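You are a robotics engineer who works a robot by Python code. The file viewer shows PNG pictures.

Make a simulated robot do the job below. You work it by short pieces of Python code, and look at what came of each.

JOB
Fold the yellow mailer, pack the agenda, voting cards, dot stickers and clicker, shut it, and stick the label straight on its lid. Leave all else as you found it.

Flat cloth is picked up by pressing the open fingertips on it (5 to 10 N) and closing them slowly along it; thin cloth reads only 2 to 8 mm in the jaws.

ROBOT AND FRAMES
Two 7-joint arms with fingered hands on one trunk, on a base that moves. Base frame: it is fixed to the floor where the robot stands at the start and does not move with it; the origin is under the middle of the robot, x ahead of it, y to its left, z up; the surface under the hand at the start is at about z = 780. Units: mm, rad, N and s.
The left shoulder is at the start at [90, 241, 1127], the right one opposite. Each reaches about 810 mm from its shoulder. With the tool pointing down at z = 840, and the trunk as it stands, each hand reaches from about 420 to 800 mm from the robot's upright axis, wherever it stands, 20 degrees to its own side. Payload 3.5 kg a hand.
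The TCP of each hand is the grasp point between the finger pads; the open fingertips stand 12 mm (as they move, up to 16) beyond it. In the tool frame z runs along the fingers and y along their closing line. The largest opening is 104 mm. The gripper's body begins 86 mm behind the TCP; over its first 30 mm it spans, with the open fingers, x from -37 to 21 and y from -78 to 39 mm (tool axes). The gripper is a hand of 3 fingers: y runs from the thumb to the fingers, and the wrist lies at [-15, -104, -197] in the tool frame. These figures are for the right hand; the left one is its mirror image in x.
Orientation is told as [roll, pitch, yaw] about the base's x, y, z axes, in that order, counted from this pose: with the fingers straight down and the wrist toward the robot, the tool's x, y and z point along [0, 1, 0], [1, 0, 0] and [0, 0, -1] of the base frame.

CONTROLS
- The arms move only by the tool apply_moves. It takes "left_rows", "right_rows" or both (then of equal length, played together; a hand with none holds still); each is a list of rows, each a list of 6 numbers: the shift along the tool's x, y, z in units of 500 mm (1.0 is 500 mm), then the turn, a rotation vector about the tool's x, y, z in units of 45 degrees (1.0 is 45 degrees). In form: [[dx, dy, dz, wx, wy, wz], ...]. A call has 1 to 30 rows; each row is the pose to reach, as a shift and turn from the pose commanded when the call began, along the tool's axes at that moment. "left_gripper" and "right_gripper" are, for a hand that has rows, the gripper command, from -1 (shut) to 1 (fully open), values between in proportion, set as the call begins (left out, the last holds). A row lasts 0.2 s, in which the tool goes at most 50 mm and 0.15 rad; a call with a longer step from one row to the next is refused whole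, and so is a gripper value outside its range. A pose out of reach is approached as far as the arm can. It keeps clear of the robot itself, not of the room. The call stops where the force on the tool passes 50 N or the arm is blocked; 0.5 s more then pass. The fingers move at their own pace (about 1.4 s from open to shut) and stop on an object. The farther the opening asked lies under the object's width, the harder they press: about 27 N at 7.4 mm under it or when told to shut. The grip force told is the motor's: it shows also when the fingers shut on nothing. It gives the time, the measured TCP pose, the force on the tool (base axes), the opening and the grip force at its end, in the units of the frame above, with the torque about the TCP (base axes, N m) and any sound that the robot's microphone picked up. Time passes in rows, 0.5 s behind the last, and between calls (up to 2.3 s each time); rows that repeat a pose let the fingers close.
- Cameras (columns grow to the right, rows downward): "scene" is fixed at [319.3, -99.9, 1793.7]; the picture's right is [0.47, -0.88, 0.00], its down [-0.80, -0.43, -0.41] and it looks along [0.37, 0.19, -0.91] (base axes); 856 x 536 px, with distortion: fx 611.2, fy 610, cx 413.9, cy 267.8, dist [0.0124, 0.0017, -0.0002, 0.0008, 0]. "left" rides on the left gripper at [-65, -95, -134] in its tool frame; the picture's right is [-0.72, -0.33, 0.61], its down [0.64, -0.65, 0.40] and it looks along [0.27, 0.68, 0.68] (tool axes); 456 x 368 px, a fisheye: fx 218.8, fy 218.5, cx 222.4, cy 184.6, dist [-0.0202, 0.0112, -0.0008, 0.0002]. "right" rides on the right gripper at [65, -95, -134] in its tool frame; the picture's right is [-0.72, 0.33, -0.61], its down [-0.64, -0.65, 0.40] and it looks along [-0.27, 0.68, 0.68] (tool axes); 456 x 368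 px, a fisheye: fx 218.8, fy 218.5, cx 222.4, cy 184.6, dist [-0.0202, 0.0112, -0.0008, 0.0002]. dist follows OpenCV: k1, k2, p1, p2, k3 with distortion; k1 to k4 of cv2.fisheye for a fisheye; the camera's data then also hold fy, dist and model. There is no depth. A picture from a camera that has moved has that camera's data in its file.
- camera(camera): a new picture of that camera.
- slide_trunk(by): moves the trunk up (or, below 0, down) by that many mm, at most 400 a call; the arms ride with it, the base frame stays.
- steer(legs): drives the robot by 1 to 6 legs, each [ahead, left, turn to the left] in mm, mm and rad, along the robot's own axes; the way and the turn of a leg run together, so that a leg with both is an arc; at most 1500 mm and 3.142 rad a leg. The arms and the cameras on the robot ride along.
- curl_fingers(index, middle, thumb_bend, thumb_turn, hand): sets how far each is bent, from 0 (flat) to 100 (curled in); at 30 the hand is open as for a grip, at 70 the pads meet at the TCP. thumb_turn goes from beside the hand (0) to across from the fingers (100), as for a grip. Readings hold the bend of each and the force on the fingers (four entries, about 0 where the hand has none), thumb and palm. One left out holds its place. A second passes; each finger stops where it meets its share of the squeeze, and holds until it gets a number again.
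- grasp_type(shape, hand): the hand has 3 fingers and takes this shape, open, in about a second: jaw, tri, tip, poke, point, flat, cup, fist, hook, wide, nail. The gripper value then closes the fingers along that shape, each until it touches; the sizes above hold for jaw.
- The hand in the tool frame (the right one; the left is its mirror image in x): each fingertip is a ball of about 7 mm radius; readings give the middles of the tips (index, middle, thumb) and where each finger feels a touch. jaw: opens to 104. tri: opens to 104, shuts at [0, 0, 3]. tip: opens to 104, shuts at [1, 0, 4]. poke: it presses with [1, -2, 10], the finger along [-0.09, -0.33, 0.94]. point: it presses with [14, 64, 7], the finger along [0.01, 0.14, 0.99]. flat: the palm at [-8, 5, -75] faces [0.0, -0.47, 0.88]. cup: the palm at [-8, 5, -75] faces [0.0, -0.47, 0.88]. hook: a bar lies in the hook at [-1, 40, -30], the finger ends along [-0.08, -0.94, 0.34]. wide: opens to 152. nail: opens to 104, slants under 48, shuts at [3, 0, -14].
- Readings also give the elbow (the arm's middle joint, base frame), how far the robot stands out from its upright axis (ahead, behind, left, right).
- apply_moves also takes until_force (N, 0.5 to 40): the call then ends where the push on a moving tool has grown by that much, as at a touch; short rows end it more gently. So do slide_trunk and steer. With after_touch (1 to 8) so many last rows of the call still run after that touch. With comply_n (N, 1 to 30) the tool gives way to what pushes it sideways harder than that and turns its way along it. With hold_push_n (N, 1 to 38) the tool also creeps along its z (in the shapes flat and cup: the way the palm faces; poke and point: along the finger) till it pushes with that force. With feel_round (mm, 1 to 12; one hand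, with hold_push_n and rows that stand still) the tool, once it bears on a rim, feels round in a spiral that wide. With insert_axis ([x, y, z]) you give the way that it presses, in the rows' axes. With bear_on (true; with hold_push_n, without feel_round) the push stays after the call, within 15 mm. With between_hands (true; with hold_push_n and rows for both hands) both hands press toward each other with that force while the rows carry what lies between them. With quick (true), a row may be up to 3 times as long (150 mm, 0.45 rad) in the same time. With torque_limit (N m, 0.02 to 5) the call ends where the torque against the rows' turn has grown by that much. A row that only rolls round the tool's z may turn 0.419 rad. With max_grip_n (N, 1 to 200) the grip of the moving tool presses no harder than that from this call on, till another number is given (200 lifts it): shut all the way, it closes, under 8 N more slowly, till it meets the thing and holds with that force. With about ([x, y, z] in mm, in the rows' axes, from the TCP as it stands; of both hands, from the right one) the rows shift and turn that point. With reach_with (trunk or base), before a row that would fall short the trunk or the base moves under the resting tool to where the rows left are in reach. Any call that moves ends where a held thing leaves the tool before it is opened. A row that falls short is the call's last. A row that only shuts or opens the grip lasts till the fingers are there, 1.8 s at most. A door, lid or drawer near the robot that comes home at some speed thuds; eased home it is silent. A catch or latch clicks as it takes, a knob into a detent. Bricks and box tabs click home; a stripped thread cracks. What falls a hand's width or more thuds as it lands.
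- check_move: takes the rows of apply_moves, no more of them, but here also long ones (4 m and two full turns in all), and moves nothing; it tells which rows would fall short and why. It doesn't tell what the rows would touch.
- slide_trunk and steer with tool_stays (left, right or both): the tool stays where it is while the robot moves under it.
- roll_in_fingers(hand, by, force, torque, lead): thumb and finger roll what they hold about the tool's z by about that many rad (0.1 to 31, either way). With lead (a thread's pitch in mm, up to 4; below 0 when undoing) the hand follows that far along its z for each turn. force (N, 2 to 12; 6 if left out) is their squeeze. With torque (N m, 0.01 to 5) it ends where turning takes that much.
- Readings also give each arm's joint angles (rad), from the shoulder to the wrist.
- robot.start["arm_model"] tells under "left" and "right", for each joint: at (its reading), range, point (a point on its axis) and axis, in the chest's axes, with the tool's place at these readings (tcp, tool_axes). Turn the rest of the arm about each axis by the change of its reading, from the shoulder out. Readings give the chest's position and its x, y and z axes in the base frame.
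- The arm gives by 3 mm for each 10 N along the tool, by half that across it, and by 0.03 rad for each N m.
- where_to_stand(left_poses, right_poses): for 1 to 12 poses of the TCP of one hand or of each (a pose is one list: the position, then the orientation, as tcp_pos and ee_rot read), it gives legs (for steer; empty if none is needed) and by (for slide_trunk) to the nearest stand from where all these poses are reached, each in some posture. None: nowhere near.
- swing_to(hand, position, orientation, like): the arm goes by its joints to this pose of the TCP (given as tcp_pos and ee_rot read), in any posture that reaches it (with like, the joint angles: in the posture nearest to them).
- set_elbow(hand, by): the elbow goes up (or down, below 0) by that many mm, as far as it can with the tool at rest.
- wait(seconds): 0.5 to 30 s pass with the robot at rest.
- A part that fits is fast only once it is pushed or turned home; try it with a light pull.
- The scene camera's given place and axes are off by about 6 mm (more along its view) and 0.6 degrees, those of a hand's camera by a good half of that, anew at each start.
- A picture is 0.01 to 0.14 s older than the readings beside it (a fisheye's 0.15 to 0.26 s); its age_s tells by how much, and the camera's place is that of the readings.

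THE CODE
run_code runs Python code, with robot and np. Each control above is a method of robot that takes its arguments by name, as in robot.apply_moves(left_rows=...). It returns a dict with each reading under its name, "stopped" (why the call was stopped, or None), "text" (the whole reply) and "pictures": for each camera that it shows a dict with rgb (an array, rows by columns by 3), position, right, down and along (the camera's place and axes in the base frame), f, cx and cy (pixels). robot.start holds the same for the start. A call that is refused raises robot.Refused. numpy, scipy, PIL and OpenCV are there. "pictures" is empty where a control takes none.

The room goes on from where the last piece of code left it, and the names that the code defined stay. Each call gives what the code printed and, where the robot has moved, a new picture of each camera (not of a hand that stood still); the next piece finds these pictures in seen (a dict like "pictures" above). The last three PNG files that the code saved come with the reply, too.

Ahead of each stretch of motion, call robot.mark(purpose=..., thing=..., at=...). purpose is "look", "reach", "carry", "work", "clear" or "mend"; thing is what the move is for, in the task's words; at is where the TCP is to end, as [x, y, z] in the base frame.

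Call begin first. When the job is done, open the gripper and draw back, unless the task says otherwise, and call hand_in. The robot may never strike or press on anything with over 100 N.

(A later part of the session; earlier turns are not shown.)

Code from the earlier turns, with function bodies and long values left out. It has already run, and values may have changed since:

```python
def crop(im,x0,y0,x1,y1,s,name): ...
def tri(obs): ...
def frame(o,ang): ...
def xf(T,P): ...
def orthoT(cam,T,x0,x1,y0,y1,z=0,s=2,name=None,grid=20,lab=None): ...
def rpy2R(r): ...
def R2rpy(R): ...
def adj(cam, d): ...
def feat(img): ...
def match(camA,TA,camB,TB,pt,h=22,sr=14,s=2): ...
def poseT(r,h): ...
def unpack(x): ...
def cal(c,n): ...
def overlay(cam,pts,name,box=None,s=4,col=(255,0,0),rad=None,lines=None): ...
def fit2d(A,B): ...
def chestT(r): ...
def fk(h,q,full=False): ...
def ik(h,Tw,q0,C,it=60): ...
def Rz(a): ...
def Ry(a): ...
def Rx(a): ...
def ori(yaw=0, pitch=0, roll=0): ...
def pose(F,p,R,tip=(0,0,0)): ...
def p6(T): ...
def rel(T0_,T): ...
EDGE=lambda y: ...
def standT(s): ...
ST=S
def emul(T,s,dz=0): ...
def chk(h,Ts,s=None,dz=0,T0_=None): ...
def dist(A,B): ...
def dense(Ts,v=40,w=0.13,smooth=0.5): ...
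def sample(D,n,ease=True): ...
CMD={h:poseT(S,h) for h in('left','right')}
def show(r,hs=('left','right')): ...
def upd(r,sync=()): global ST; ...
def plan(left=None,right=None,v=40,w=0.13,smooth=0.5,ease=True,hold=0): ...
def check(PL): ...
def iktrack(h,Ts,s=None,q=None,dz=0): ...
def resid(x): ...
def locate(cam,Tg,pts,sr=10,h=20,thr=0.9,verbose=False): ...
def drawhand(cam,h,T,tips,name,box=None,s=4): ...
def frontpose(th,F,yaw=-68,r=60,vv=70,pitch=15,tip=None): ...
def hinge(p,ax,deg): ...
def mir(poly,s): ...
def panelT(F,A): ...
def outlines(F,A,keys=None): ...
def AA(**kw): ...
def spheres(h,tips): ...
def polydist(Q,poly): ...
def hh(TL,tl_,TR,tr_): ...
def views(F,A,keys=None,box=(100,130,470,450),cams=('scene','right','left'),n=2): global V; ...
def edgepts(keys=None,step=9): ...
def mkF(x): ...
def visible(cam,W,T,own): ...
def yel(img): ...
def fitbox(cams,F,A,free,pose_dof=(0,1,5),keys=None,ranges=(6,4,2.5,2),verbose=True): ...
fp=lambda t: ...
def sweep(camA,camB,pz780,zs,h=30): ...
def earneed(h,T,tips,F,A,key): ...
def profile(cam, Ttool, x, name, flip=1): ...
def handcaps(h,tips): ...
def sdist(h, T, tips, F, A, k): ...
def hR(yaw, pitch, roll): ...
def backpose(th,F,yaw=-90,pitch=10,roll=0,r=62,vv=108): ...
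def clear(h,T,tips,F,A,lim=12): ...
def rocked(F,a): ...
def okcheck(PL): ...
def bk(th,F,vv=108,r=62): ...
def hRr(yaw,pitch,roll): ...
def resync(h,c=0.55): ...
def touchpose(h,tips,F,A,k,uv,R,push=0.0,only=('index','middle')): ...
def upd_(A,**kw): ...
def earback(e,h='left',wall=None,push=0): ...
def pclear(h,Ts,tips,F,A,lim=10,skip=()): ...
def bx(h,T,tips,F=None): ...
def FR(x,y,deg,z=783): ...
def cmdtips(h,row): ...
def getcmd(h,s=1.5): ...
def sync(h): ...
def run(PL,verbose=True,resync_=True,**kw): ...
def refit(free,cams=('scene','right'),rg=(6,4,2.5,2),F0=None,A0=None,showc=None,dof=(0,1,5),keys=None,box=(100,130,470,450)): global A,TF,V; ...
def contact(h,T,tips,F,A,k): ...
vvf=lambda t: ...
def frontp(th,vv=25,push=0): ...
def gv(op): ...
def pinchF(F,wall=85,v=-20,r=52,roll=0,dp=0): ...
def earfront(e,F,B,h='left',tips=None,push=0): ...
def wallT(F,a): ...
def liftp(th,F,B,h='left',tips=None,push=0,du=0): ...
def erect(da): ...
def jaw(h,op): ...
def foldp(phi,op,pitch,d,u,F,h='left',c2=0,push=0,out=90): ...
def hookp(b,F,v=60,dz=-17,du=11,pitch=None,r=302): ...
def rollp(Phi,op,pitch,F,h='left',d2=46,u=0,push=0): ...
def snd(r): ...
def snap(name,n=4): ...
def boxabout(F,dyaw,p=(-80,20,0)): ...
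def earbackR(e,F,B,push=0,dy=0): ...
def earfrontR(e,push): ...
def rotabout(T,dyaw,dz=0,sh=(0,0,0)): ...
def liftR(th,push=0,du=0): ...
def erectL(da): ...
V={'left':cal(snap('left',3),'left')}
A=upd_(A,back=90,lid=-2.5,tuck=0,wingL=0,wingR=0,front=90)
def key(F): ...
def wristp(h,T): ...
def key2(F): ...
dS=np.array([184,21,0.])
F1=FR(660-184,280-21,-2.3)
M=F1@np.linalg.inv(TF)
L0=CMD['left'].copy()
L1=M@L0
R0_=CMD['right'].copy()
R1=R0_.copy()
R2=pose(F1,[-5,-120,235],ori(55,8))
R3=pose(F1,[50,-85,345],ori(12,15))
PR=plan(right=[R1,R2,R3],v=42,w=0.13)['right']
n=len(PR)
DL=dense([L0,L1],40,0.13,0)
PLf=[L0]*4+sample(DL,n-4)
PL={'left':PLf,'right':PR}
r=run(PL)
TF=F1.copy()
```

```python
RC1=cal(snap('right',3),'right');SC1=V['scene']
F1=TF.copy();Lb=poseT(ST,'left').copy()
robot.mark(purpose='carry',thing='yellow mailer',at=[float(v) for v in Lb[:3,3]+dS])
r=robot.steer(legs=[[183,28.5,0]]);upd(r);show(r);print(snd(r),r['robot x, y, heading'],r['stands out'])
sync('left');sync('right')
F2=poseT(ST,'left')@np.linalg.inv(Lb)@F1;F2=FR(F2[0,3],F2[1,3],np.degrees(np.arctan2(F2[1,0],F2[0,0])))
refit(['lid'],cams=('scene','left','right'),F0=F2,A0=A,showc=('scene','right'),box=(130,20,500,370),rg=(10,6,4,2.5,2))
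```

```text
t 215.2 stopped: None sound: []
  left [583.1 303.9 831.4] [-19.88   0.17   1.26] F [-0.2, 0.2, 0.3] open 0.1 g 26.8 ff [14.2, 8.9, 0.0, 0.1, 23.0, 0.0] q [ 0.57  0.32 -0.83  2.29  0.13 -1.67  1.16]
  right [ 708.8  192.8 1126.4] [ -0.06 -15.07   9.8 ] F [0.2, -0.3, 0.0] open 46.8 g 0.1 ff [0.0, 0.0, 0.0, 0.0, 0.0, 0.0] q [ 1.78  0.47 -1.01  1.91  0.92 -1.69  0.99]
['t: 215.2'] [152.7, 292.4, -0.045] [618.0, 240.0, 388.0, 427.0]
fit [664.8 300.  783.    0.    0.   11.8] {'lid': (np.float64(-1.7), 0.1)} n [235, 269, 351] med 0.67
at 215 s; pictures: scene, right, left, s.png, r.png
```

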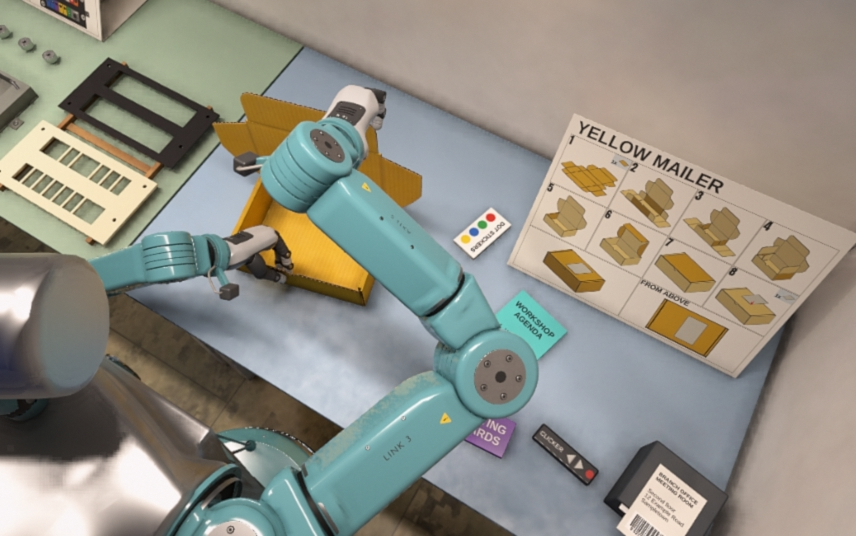

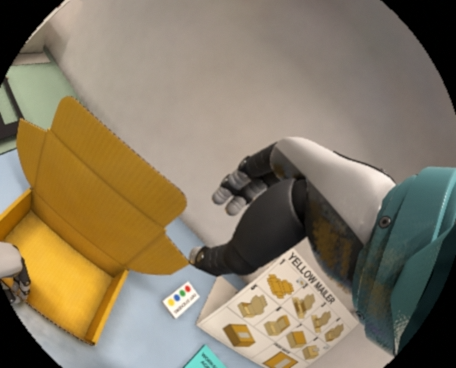

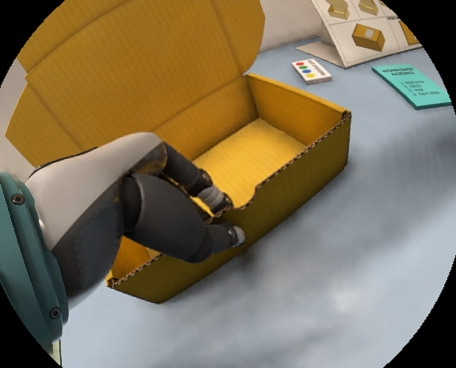

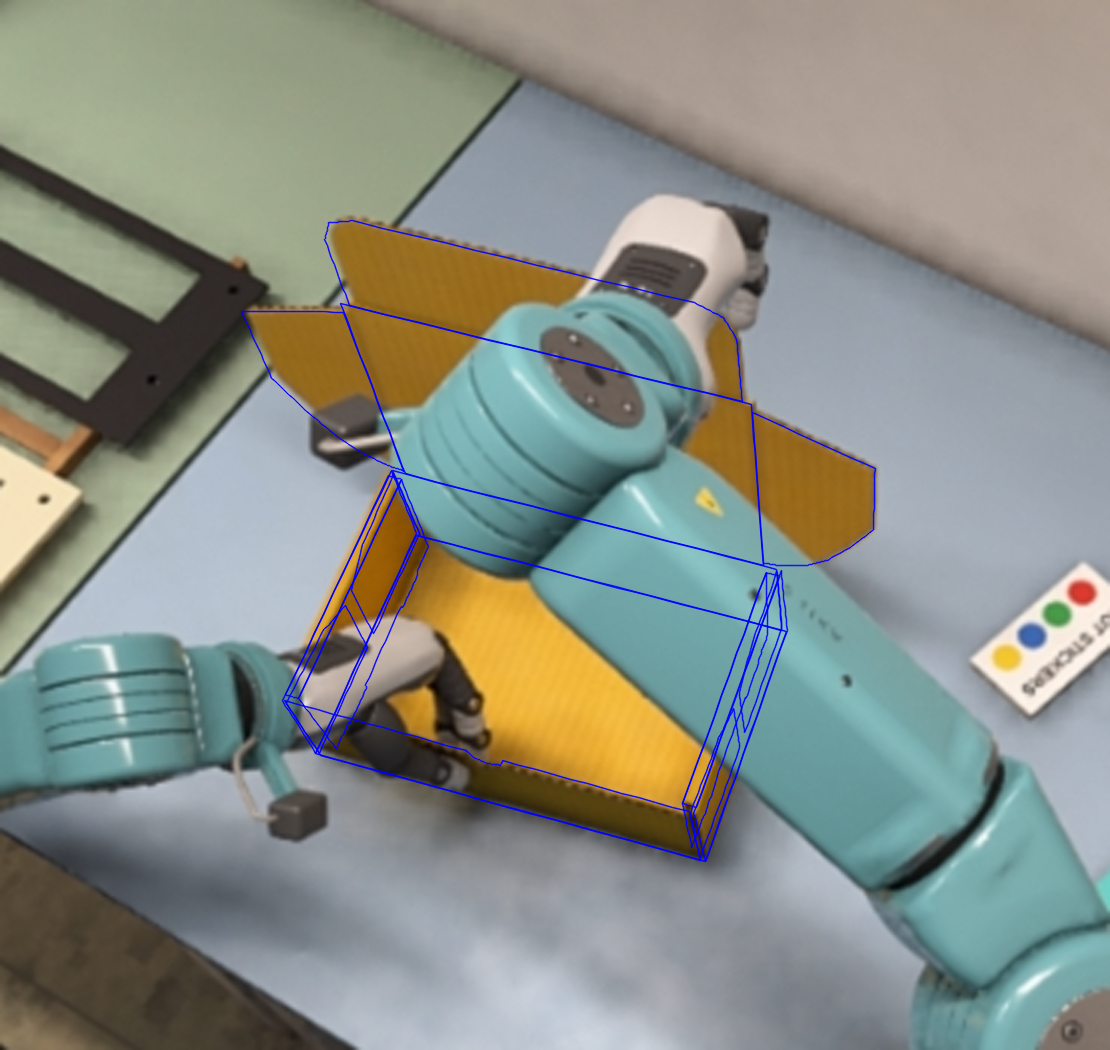

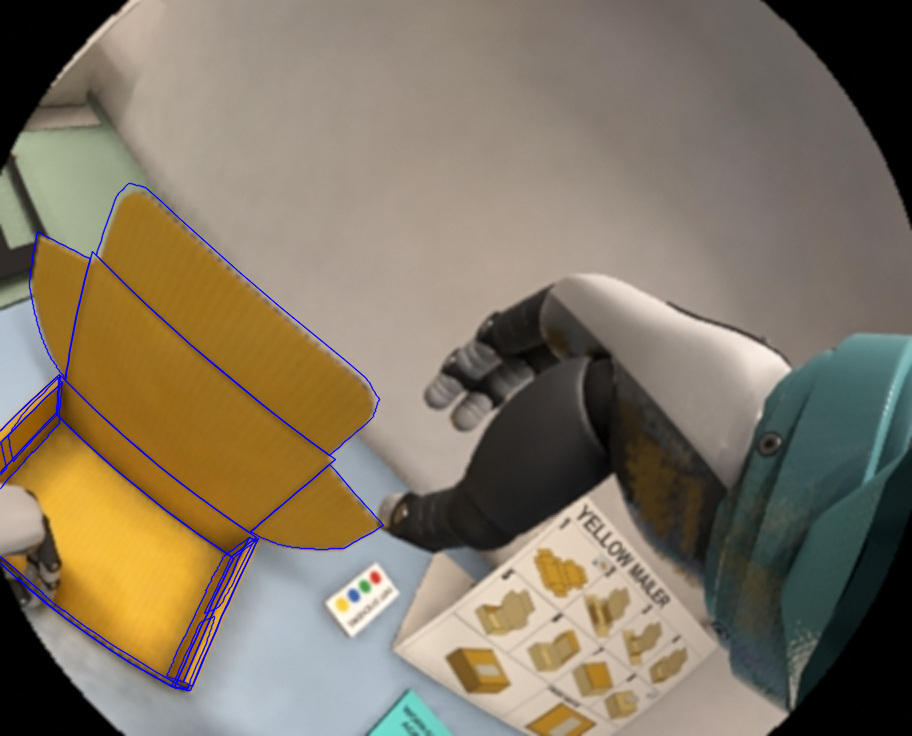

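```python
RC2=V['right'];SC2=V['scene'];LC2=V['left']
La=CMD['left'].copy();La[:3,:3]=Rz(-15)@La[:3,:3];La[2,3]+=0.5
Lp=La.copy();Lp[2,3]-=10
PLl=plan(left=[La],v=30,w=0.06)['left'];PLl=PLl+[La]+sample(dense([La,Lp],5,0.1,0),2,False)
okcheck({'left':PLl})
robot.mark(purpose='carry',thing='yellow mailer',at=[float(v) for v in La[:3,3]])
r=run({'left':PLl})
refit(['lid'],cams=('scene','left','right'),F0=boxabout(TF,-14),A0=A,showc=('scene','right'),box=(130,20,500,370),rg=(12,8,4,2.5,2))
```

```text
left 9 every row is in reach
!! off by left [8.31 0.01]
t 217.5 stopped: None sound: []
  left [584.8 304.6 829.6] [-20.11  -0.46 -13.75] F [-1.6, 0.9, 14.7] open 0.1 g 27.2 ff [15.8, 13.0, 0.0, 0.0, 29.8, 0.1] q [ 0.6   0.42 -0.78  2.26  0.38 -1.49  0.95]
fit [659.  274.5 783.    0.    0.   -6.7] {'lid': (np.float64(-2.2), 0.1)} n [180, 285, 292] med 0.54
at 217 s; pictures: scene, left, s.png, r.png
```

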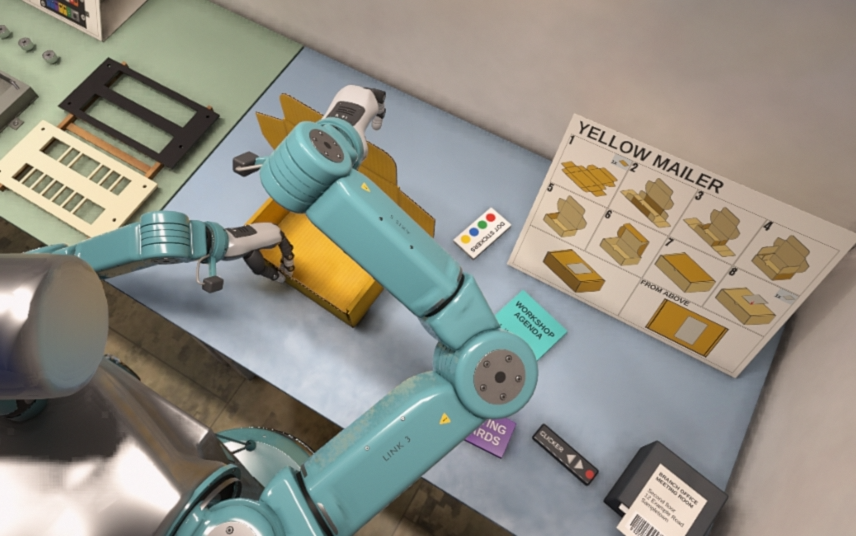

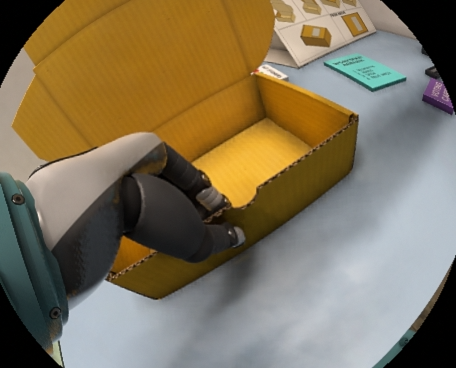

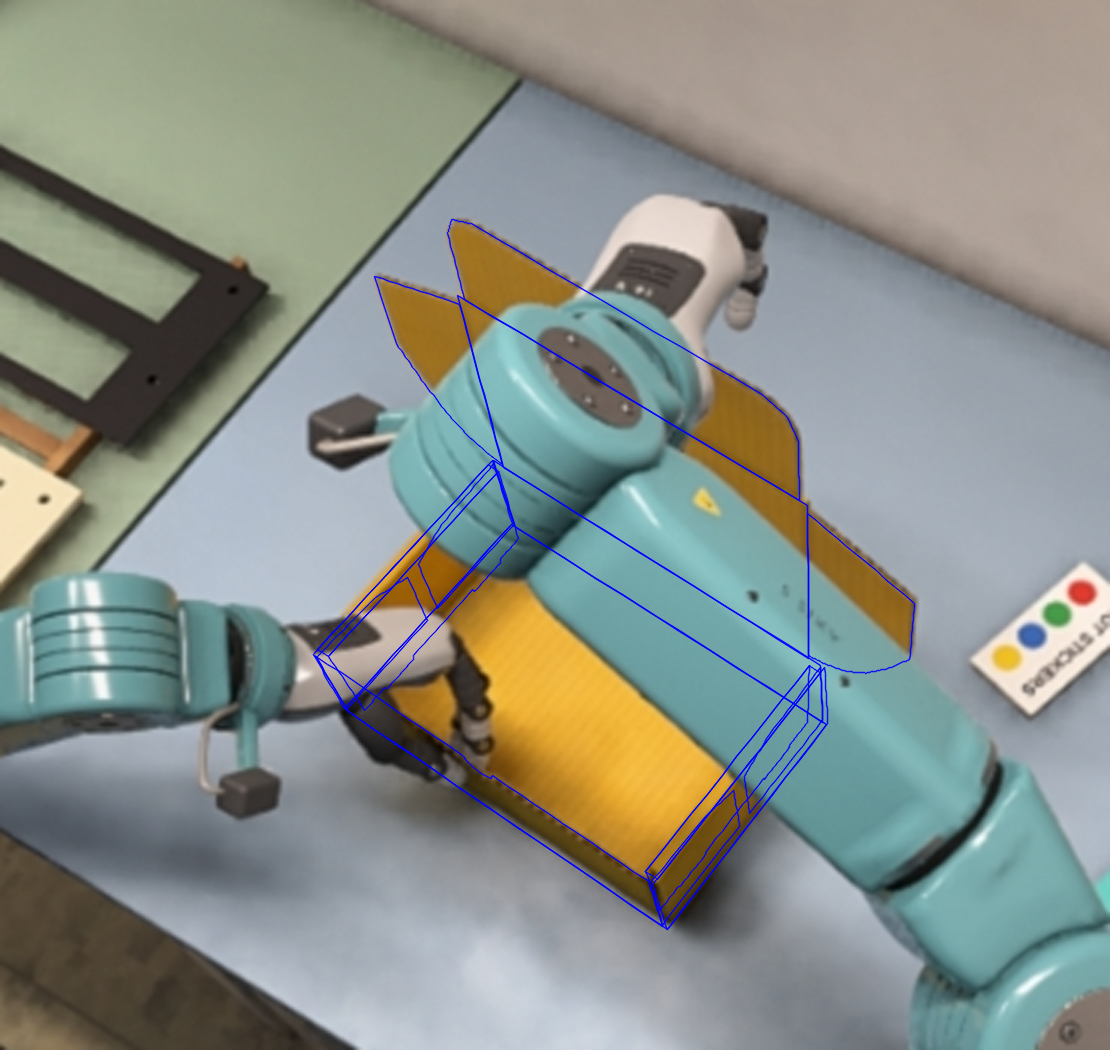

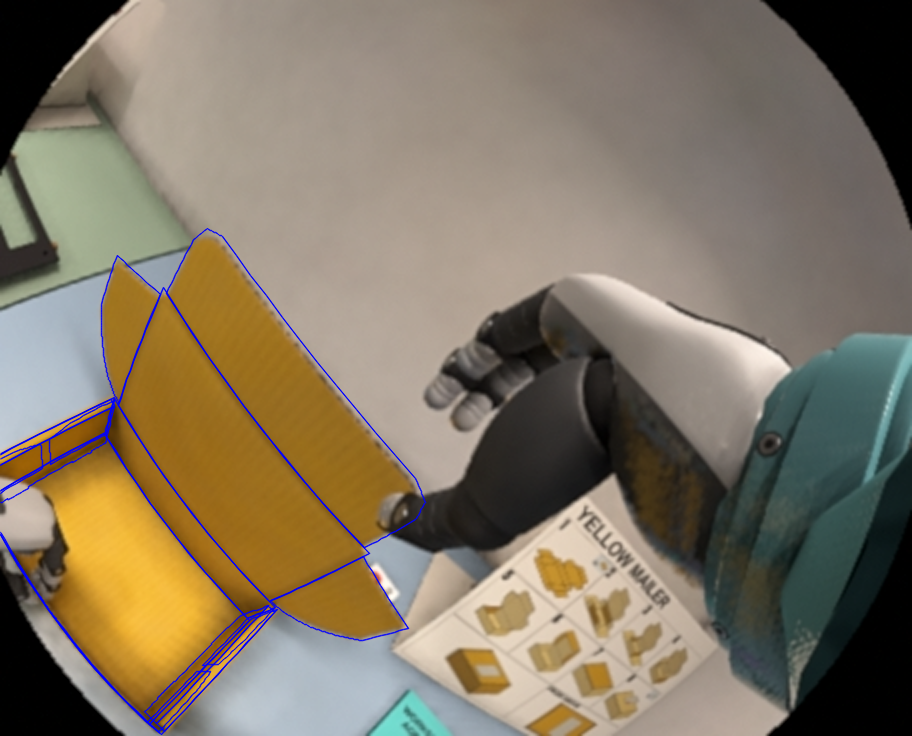

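```python
robot.mark(purpose='reach',thing='tuck flap of the yellow mailer',at=[float(v) for v in xf(TF,[80,-80,250])])
r=robot.curl_fingers(index=45,middle=45,thumb_bend=84,thumb_turn=100,hand='right');upd(r);show(r)
print(r['right_bend'],r['right_fingertips']);sync('right');print(np.round(p6(CMD['right']),2))
c=cal(snap('right',3),'right');tf=r['right_fingertips'];T_=poseT(ST,'right')
caps=handcaps('right',tf)
overlay(c,[],'r.png',(150,100,420,320),4,lines=[xf(T_,np.array([a,b])) for a,b,_,n in caps if n not in('cam','wrist')])
print([(n,np.round(a),np.round(b)) for a,b,_,n in caps])
```

```text
t 218.8 stopped: None sound: []
  left [584.9 304.7 829.3] [-20.11  -0.46 -13.64] F [-0.9, 1.9, 14.1] open 0.1 g 26.9 ff [17.2, 11.9, 0.0, 0.1, 30.1, 0.0] q [ 0.6   0.41 -0.78  2.26  0.38 -1.49  0.95]
  right [ 708.5  193.1 1126.8] [ -0.06 -15.13   9.8 ] F [-0.7, 0.3, 0.9] open 11.7 g 0.0 ff [0.0, 0.0, 0.0, 0.0, 0.0, 0.0] q [ 1.78  0.47 -1.01  1.91  0.92 -1.69  0.99]
[45.0, 45.0, 85.0, 100.0] [[6.4, 40.1, 4.3], [-11.0, 38.7, 4.6], [6.3, 17.5, -10.4]]
[ 707.72  192.65 1127.19   -0.     -0.26    0.17]
[('wrist', array([ -15., -104., -197.]), array([ -15., -104., -197.])), ('wrist', array([ -15.,  -88., -176.]), array([ -15.,  -70., -152.])), ('palm', array([  -8.,  -52., -128.]), array([  -3.,  -15., -106.])), ('palm', array([   8.,  -15., -104.]), array([ 10.,  24., -82.])), ('palm', array([ -14.,  -15., -106.]), array([-14.,  26., -86.])), ('cam', array([  68., -103., -142.]), array([  68., -103., -142.])), ('cam', array([  65., -100., -140.]), array([  20.,  -70., -150.])), ('index1', array([ 10.,  30., -78.]), array([  8.,  45., -36.])), ('index', array([  8.,  45., -36.]), array([ 6., 40.,  4.])), ('middle1', array([-11.,  33., -83.]), array([-11.,  53., -39.])), ('middle',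 array([-11.,  53., -39.]), array([-11.,  39.,   5.])), ('thumb1', array([ 10., -24., -90.]), array([  8., -18., -50.])), ('thumb', array([  8., -18., -50.]), array([  6.,  18., -10.]))]
at 219 s; pictures: scene, right, r.png
```

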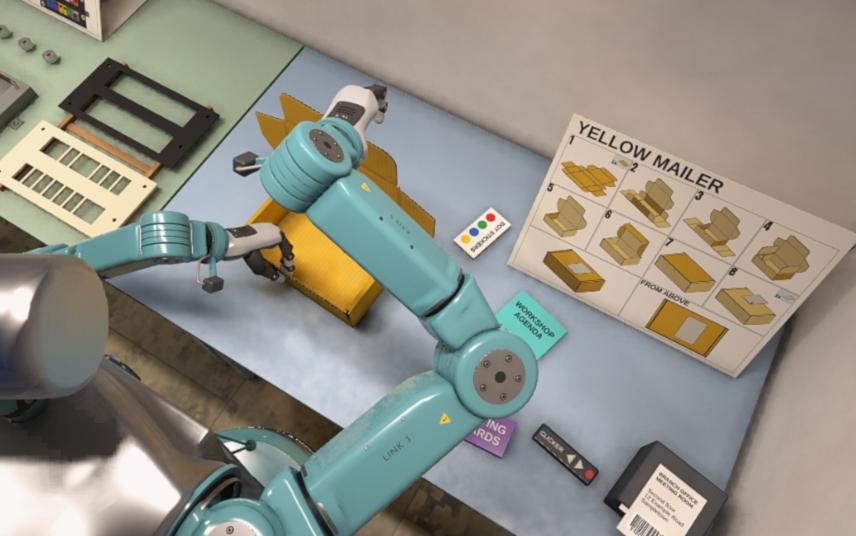

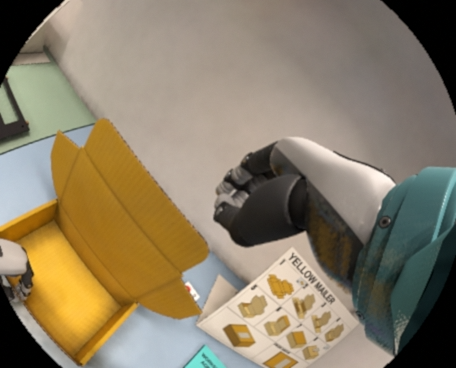

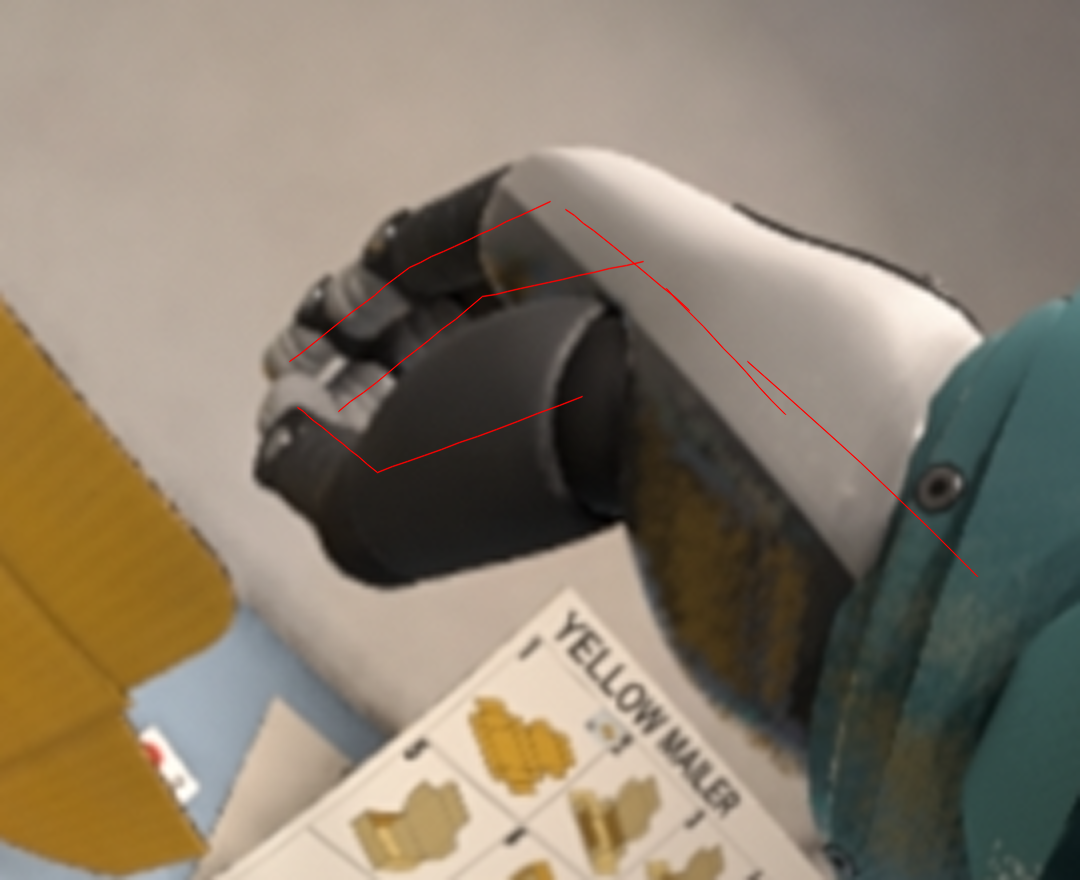

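```python
tF=[list(t) for t in ST['right_fingertips']]
def tuckE(F,B,v=-72): return xf(np.linalg.inv(F)@panelT(F,B)['tuck'],[382,v,0])
def forkp(phi,ey,ez,rel_=5,v=-72,yaw=3,lid=None):
    B=upd_(A,tuck=phi); 
    if lid is not None: B['lid']=lid
    tot=phi+B['lid']
    return pose(TF,tuckE(TF,B,v),Ry(-(tot+rel_))@Rz(yaw)@ori(0,0,0),(0,ey,ez)),B
W=[forkp(0,20,30,8)[0],forkp(0,26,6,6)[0],forkp(0,32,-2,6)[0],forkp(0,31,-15,6)[0],forkp(0,29,-52,5)[0]]
print(bx('right',CMD['right'],[[0,0,0]]+tF))
for T in W: print(bx('right',T,[[0,0,0]]+tF),clear('right',T,tF,TF,A,6))
TLm=poseT(ST,'left')
WR=[]
for ph in range(10,101,10):
    T,B=forkp(ph,29,-52,5+min(ph/20,1)*5);WR.append(T)
    print(ph,bx('right',T,[[0,0,0],[-15,-104,-197]]),clear('right',T,tF,TF,B,25),hh(TLm,jaw('left',0),T,tF))
iktrack('right',W[-1:]+WR)
print(robot.check_move(right_rows=[rel(CMD['right'],T) for T in W+WR])['text'])
```

```text
[[58.0, -76.0, 344.0], [94.0, -58.0, 350.0], [98.0, -75.0, 350.0], [70.0, -66.0, 359.0]]
[[66.0, -73.0, 330.0], [106.0, -65.0, 329.0], [105.0, -82.0, 329.0], [82.0, -66.0, 342.0]] []
[[62.0, -73.0, 306.0], [102.0, -65.0, 304.0], [102.0, -82.0, 304.0], [79.0, -66.0, 318.0]] ['tuck-middle 4']
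[[57.0, -74.0, 298.0], [97.0, -65.0, 296.0], [96.0, -83.0, 296.0], [73.0, -66.0, 309.0]] ['tuck-middle -1']
[[59.0, -74.0, 285.0], [99.0, -65.0, 283.0], [98.0, -83.0, 283.0], [75.0, -66.0, 296.0]] ['tuck-middle 1']
[[62.0, -74.0, 248.0], [102.0, -65.0, 246.0], [102.0, -82.0, 246.0], [79.0, -66.0, 260.0]] ['tuck-index1 -1']
10 [[62.0, -74.0, 243.0], [-89.0, -94.0, 406.0]] ['lid-middle 14', 'tuck-thumb -2'] ('wrist', 'cam', 124)
20 [[63.0, -74.0, 239.0], [-120.0, -94.0, 365.0]] ['lid-middle 17', 'tuck-thumb -4'] ('wrist', 'cam', 94)
30 [[62.0, -74.0, 235.0], [-140.0, -94.0, 327.0]] ['lid-middle 17', 'tuck-thumb -4'] ('cam', 'cam', 69)
40 [[62.0, -74.0, 231.0], [-153.0, -94.0, 287.0]] ['lid-middle 17', 'tuck-thumb -4'] ('cam', 'cam', 43)
50 [[63.0, -74.0, 227.0], [-159.0, -94.0, 244.0]] ['lid-middle 17', 'tuck-thumb -4'] ('cam', 'cam', 31)
60 [[64.0, -74.0, 223.0], [-157.0, -94.0, 202.0]] ['lid-middle 18', 'tuck-thumb -4'] ('palm', 'cam', 36)
70 [[66.0, -74.0, 219.0], [-148.0, -94.0, 160.0]] ['lid-middle 18', 'tuck-thumb -4'] ('thumb1', 'cam', 22)
80 [[68.0, -74.0, 216.0], [-132.0, -94.0, 120.0]] ['front-wrist 12', 'lid-middle 18', 'tuck-thumb -4', 'fearR-wrist 20', 'outR-wrist 19', 'topR-wrist 19', 'inR-wrist 19'] ('index1', 'cam', 19)
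90 [[71.0, -74.0, 213.0], [-110.0, -94.0, 84.0]] ['front-wrist -27', 'lid-middle 18', 'tuck-thumb -4', 'fearR-wrist -14', 'outR-wrist -13', 'topR-wrist -16', 'inR-wrist -16'] ('index1', 'cam', 4)
100 [[75.0, -74.0, 211.0], [-81.0, -94.0, 52.0]] ['base-wrist -4', 'front-wrist -57', 'lid-thumb 18', 'tuck-thumb -4', 'fearR-wrist -29', 'outR-wrist -26', 'topR-wrist -25', 'inR-wrist -36', 'table-wrist -1'] ('index1', 'cam', 17)
    [ 1.67  0.39 -1.13  1.81  0.87 -1.8   1.19] 0 0.0 elbow [ 516.  -56. 1111.] wrist [ 598.  187. 1223.]
    [ 1.64  0.44 -1.21  1.99  0.65 -1.77  1.3 ] 0 0.0 elbow [ 510.  -69. 1101.] wrist [ 559.  192. 1189.]
    [ 1.61  0.47 -1.33  2.13  0.38 -1.75  1.39] 0 0.0 elbow [ 505.  -77. 1090.] wrist [ 529.  195. 1148.]
    [ 1.58  0.49 -1.45  2.2   0.14 -1.76  1.46] 0 0.0 elbow [ 502.  -80. 1079.] wrist [ 509.  197. 1110.]
    [ 1.55  0.49 -1.57  2.22 -0.13 -1.77  1.52] 0 0.0 elbow [ 500.  -81. 1067.] wrist [ 496.  199. 1070.]
    [ 1.52  0.48 -1.7   2.19 -0.39 -1.79  1.58] 0 0.0 elbow [ 498.  -79. 1055.] wrist [ 490.  200. 1027.]
    [ 1.49  0.46 -1.82  2.12 -0.63 -1.81  1.64] 0 0.0 elbow [ 497.  -74. 1043.] wrist [491. 200. 985.]
    [ 1.46  0.43 -1.91  2.01 -0.85 -1.83  1.71] 0 0.0 elbow [ 496.  -67. 1032.] wrist [500. 198. 943.]
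    [ 1.43  0.4  -1.98  1.87 -1.03 -1.87  1.78] 0 0.0 elbow [ 496.  -56. 1021.] wrist [516. 197. 903.]
    [ 1.4   0.35 -2.02  1.69 -1.18 -1.91  1.86] 0 0.0 elbow [ 497.  -43. 1010.] wrist [539. 194. 867.]
    [ 1.37  0.29 -2.05  1.48 -1.3  -1.97  1.95] 0 0.0 elbow [497. -25. 999.] wrist [567. 191. 835.]
every row is in reach
right fingertips at the last pose, as now bent (base frame): [[718.0, 202.0, 1033.0], [716.0, 185.0, 1032.0], [711.0, 202.0, 1006.0]]
at 219 s; pictures: scene
```

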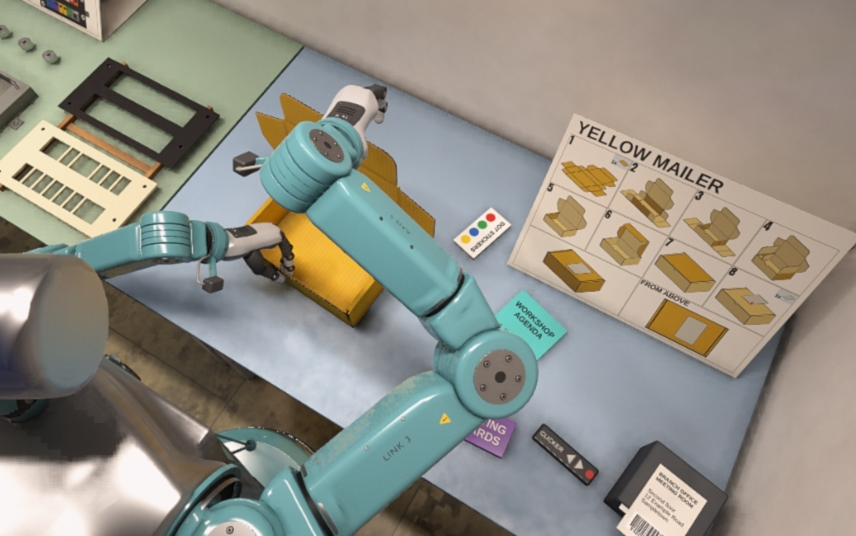

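```python
YW=10
def forkp(phi,ey,ez,rel_=5,v=-70,yaw=YW,lid=None):
    B=upd_(A,tuck=phi)
    if lid is not None: B['lid']=lid
    tot=phi+B['lid']
    return pose(TF,tuckE(TF,B,v),Ry(-(tot+rel_))@Rz(yaw)@ori(0,0,0),(7,ey,ez)),B
W=[forkp(0,20,28,8)[0],forkp(0,25,7,6)[0],forkp(0,31,0,6)[0]]
for T in W: print(bx('right',T,[[0,0,0]]+tF),clear('right',T,tF,TF,A,6))
PL=plan(right=W,v=14,w=0.08,smooth=0.3);okcheck(PL)
robot.mark(purpose='reach',thing='tuck flap of the yellow mailer',at=[float(v) for v in W[-1][:3,3]])
r=run(PL)
refit(['lid','tuck'],cams=('scene','left','right'),showc=('scene','right'),box=(200,50,500,300),rg=(4,2.5,2))
c=V['right'];crop(c['rgb'],150,130,330,290,5,'r2.png')
```

```text
[[67.0, -80.0, 328.0], [106.0, -67.0, 327.0], [108.0, -84.0, 327.0], [82.0, -71.0, 340.0]] []
[[65.0, -81.0, 307.0], [103.0, -68.0, 306.0], [105.0, -85.0, 305.0], [80.0, -72.0, 319.0]] []
[[59.0, -82.0, 300.0], [98.0, -69.0, 298.0], [100.0, -86.0, 298.0], [75.0, -73.0, 311.0]] ['tuck-index 0']
right 6 every row is in reach
t 220.5 stopped: None sound: []
  right [ 708.9  187.6 1082.4] [-0.52 -3.9   3.27] F [0.2, 0.4, 0.4] open 11.7 g 0.1 ff [0.1, 0.0, 0.0, 0.0, 0.0, 0.0] q [ 1.75  0.42 -1.05  1.8   0.97 -1.79  1.04]
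fit [657.5 274.7 783.    0.    0.   -6.8] {'lid': (np.float64(-3.3), 0.1), 'tuck': (np.float64(2.8), 0.5)} n [210, 291, 340] med 0.72
at 220 s; pictures: scene, right, s.png, r.png, r2.png
```

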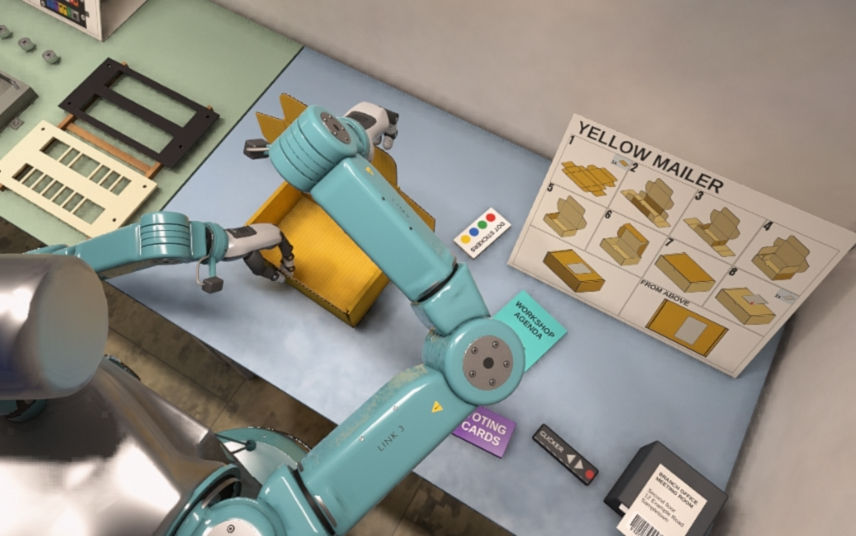

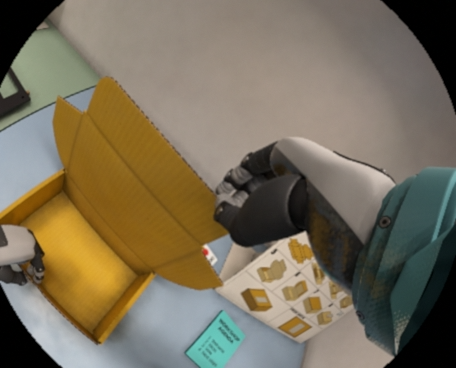

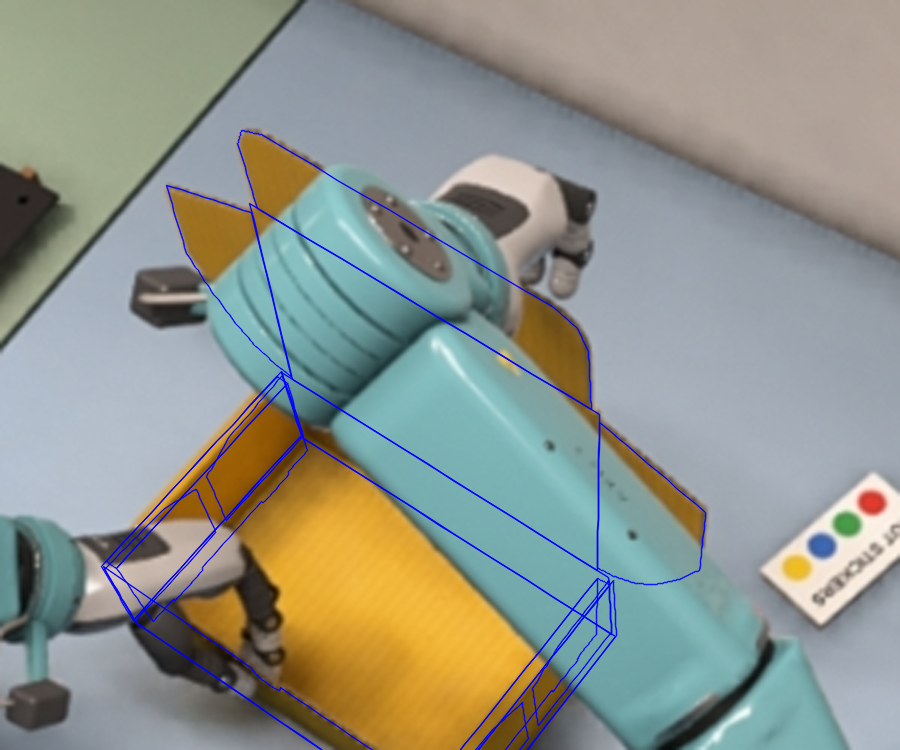

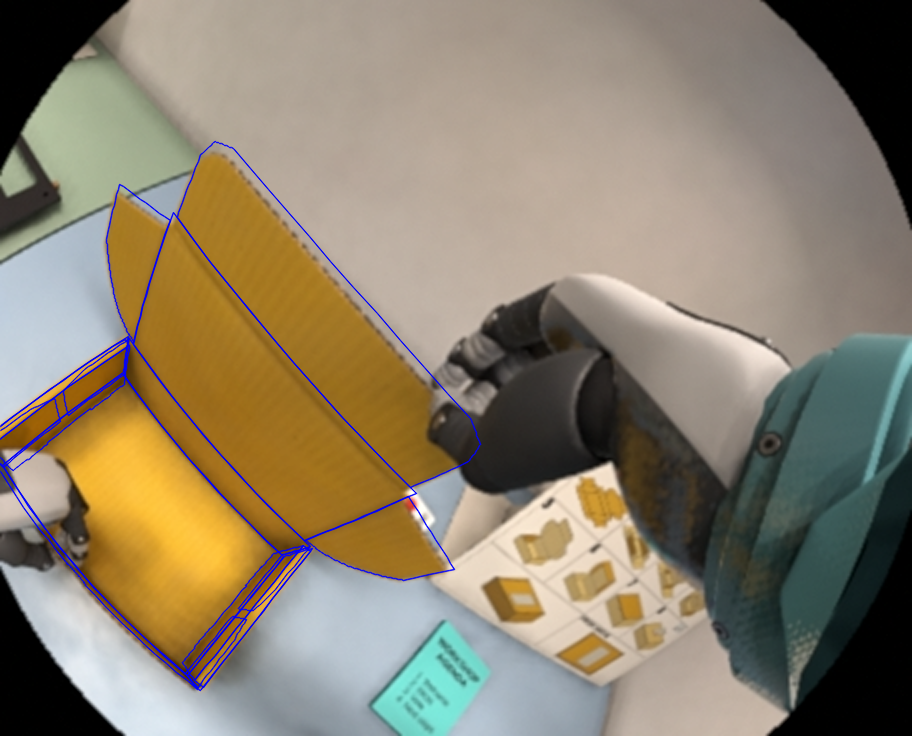

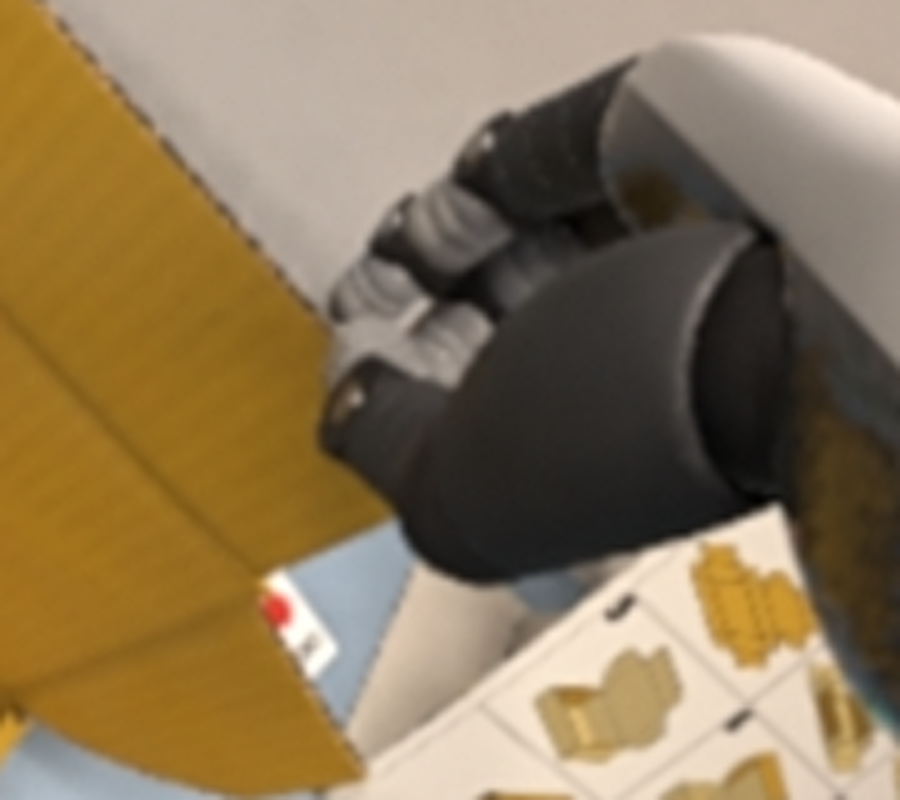

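```python
def tr(x,y,z):
    T=np.eye(4);T[:3,3]=(x,y,z);return T
def panelT(F,A):
    T={'base':F};g=A.get
    T['front']=F@hinge((-80,0,0),(0,1,0),A['front']);T['back']=F@hinge((80,0,0),(0,-1,0),A['back'])
    T['lid']=T['back']@tr(g('dl',0),0,g('dn',0))@hinge((156,0,0),(0,-1,0),A['lid']);T['tuck']=T['lid']@tr(g('dt',0),0,0)@hinge((312,0,0),(0,-1,0),A['tuck'])
    for n,s in(('L',1),('R',-1)):
        T['fear'+n]=T['front']@hinge((0,121*s,0),(s,0,0),A['fear'+n]);T['bear'+n]=T['back']@hinge((0,121*s,0),(s,0,0),A['bear'+n])
        T['out'+n]=F@hinge((0,124*s,0),(s,0,0),A['out'+n]);T['top'+n]=T['out'+n]@hinge((0,198*s,0),(s,0,0),A['top'+n]);T['in'+n]=T['top'+n]@hinge((0,206*s,0),(s,0,0),A['in'+n])
        T['wing'+n]=T['lid']@tr(0,-s*g('dw',0),0)@hinge((0,113*s,0),(s,0,0),A['wing'+n])
    return T
B0=upd_(A,dl=-3,dn=0,dt=0,dw=0,lid=-2.5,tuck=0)
for cams in (('scene','left','right'),('left','right'),('right',)):
    Fq,Bq=fitbox([V[c] for c in cams],TF,B0,['lid','dl'],ranges=(6,4,2.5,2))
    T_=np.linalg.inv(poseT(ST,'right'))@panelT(Fq,Bq)['tuck'];print(cams,'edge in tool',xf(T_,[382,-70,0]).round(1),'crease',xf(T_,[312,-70,0]).round(1))
Fq,Bq=fitbox([V[c] for c in ('scene','left','right')],TF,B0,['lid','dl','tuck','dt'],ranges=(6,4,2.5,2))
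T_=np.linalg.inv(poseT(ST,'right'))@panelT(Fq,Bq)['tuck'];print('edge in tool',xf(T_,[382,-70,0]).round(1),'crease',xf(T_,[312,-70,0]).round(1))
overlay(V['right'],xf(poseT(ST,'right'),np.array(ST['right_fingertips'])),'r.png',(0,50,300,368),3.5,col=(0,0,255),lines=outlines(Fq,Bq),rad=7)
overlay(V['left'],xf(poseT(ST,'right'),np.array(ST['right_fingertips'])),'l.png',(0,0,400,330),3,col=(0,0,255),lines=outlines(Fq,Bq),rad=7)
overlay(V['scene'],xf(poseT(ST,'right'),np.array(ST['right_fingertips'])),'s.png',(230,70,460,280),5,col=(0,0,255),lines=outlines(Fq,Bq),rad=7)
```

```text
fit [657.9 274.6 783.    0.    0.   -6.8] {'lid': (np.float64(-2.9), 0.1), 'dl': (np.float64(-4.0), 0.3)} n [209, 313, 362] med 0.71
('scene', 'left', 'right') edge in tool [ 4.9 31.7  3.8] crease [ 6.2 23.4 73.3]
fit [657.3 274.1 783.    0.    0.   -6.7] {'lid': (np.float64(-1.9), 0.1), 'dl': (np.float64(-4.9), 0.3)} n [316, 384] med 0.66
('left', 'right') edge in tool [ 5.3 27.4  4.3] crease [ 6.3 20.3 73.9]
fit [655.3 274.9 783.    0.    0.   -6.7] {'lid': (np.float64(-3.6), 0.2), 'dl': (np.float64(-8.6), 0.8)} n [398] med 0.24
('right',) edge in tool [ 5.1 31.5  8.5] crease [ 6.5 22.5 77.9]
fit [657.7 274.7 783.    0.    0.   -6.7] {'lid': (np.float64(-3.6), 0.1), 'dl': (np.float64(-3.3), 0.4), 'tuck': (np.float64(5.6), 0.7), 'dt': (np.float64(-1.4), 0.7)} n [207, 314, 373] med 0.68
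edge in tool [ 5.9 27.4  4.3] crease [ 6.1 25.1 74.3]
at 220 s; pictures: r.png, l.png, s.png
```

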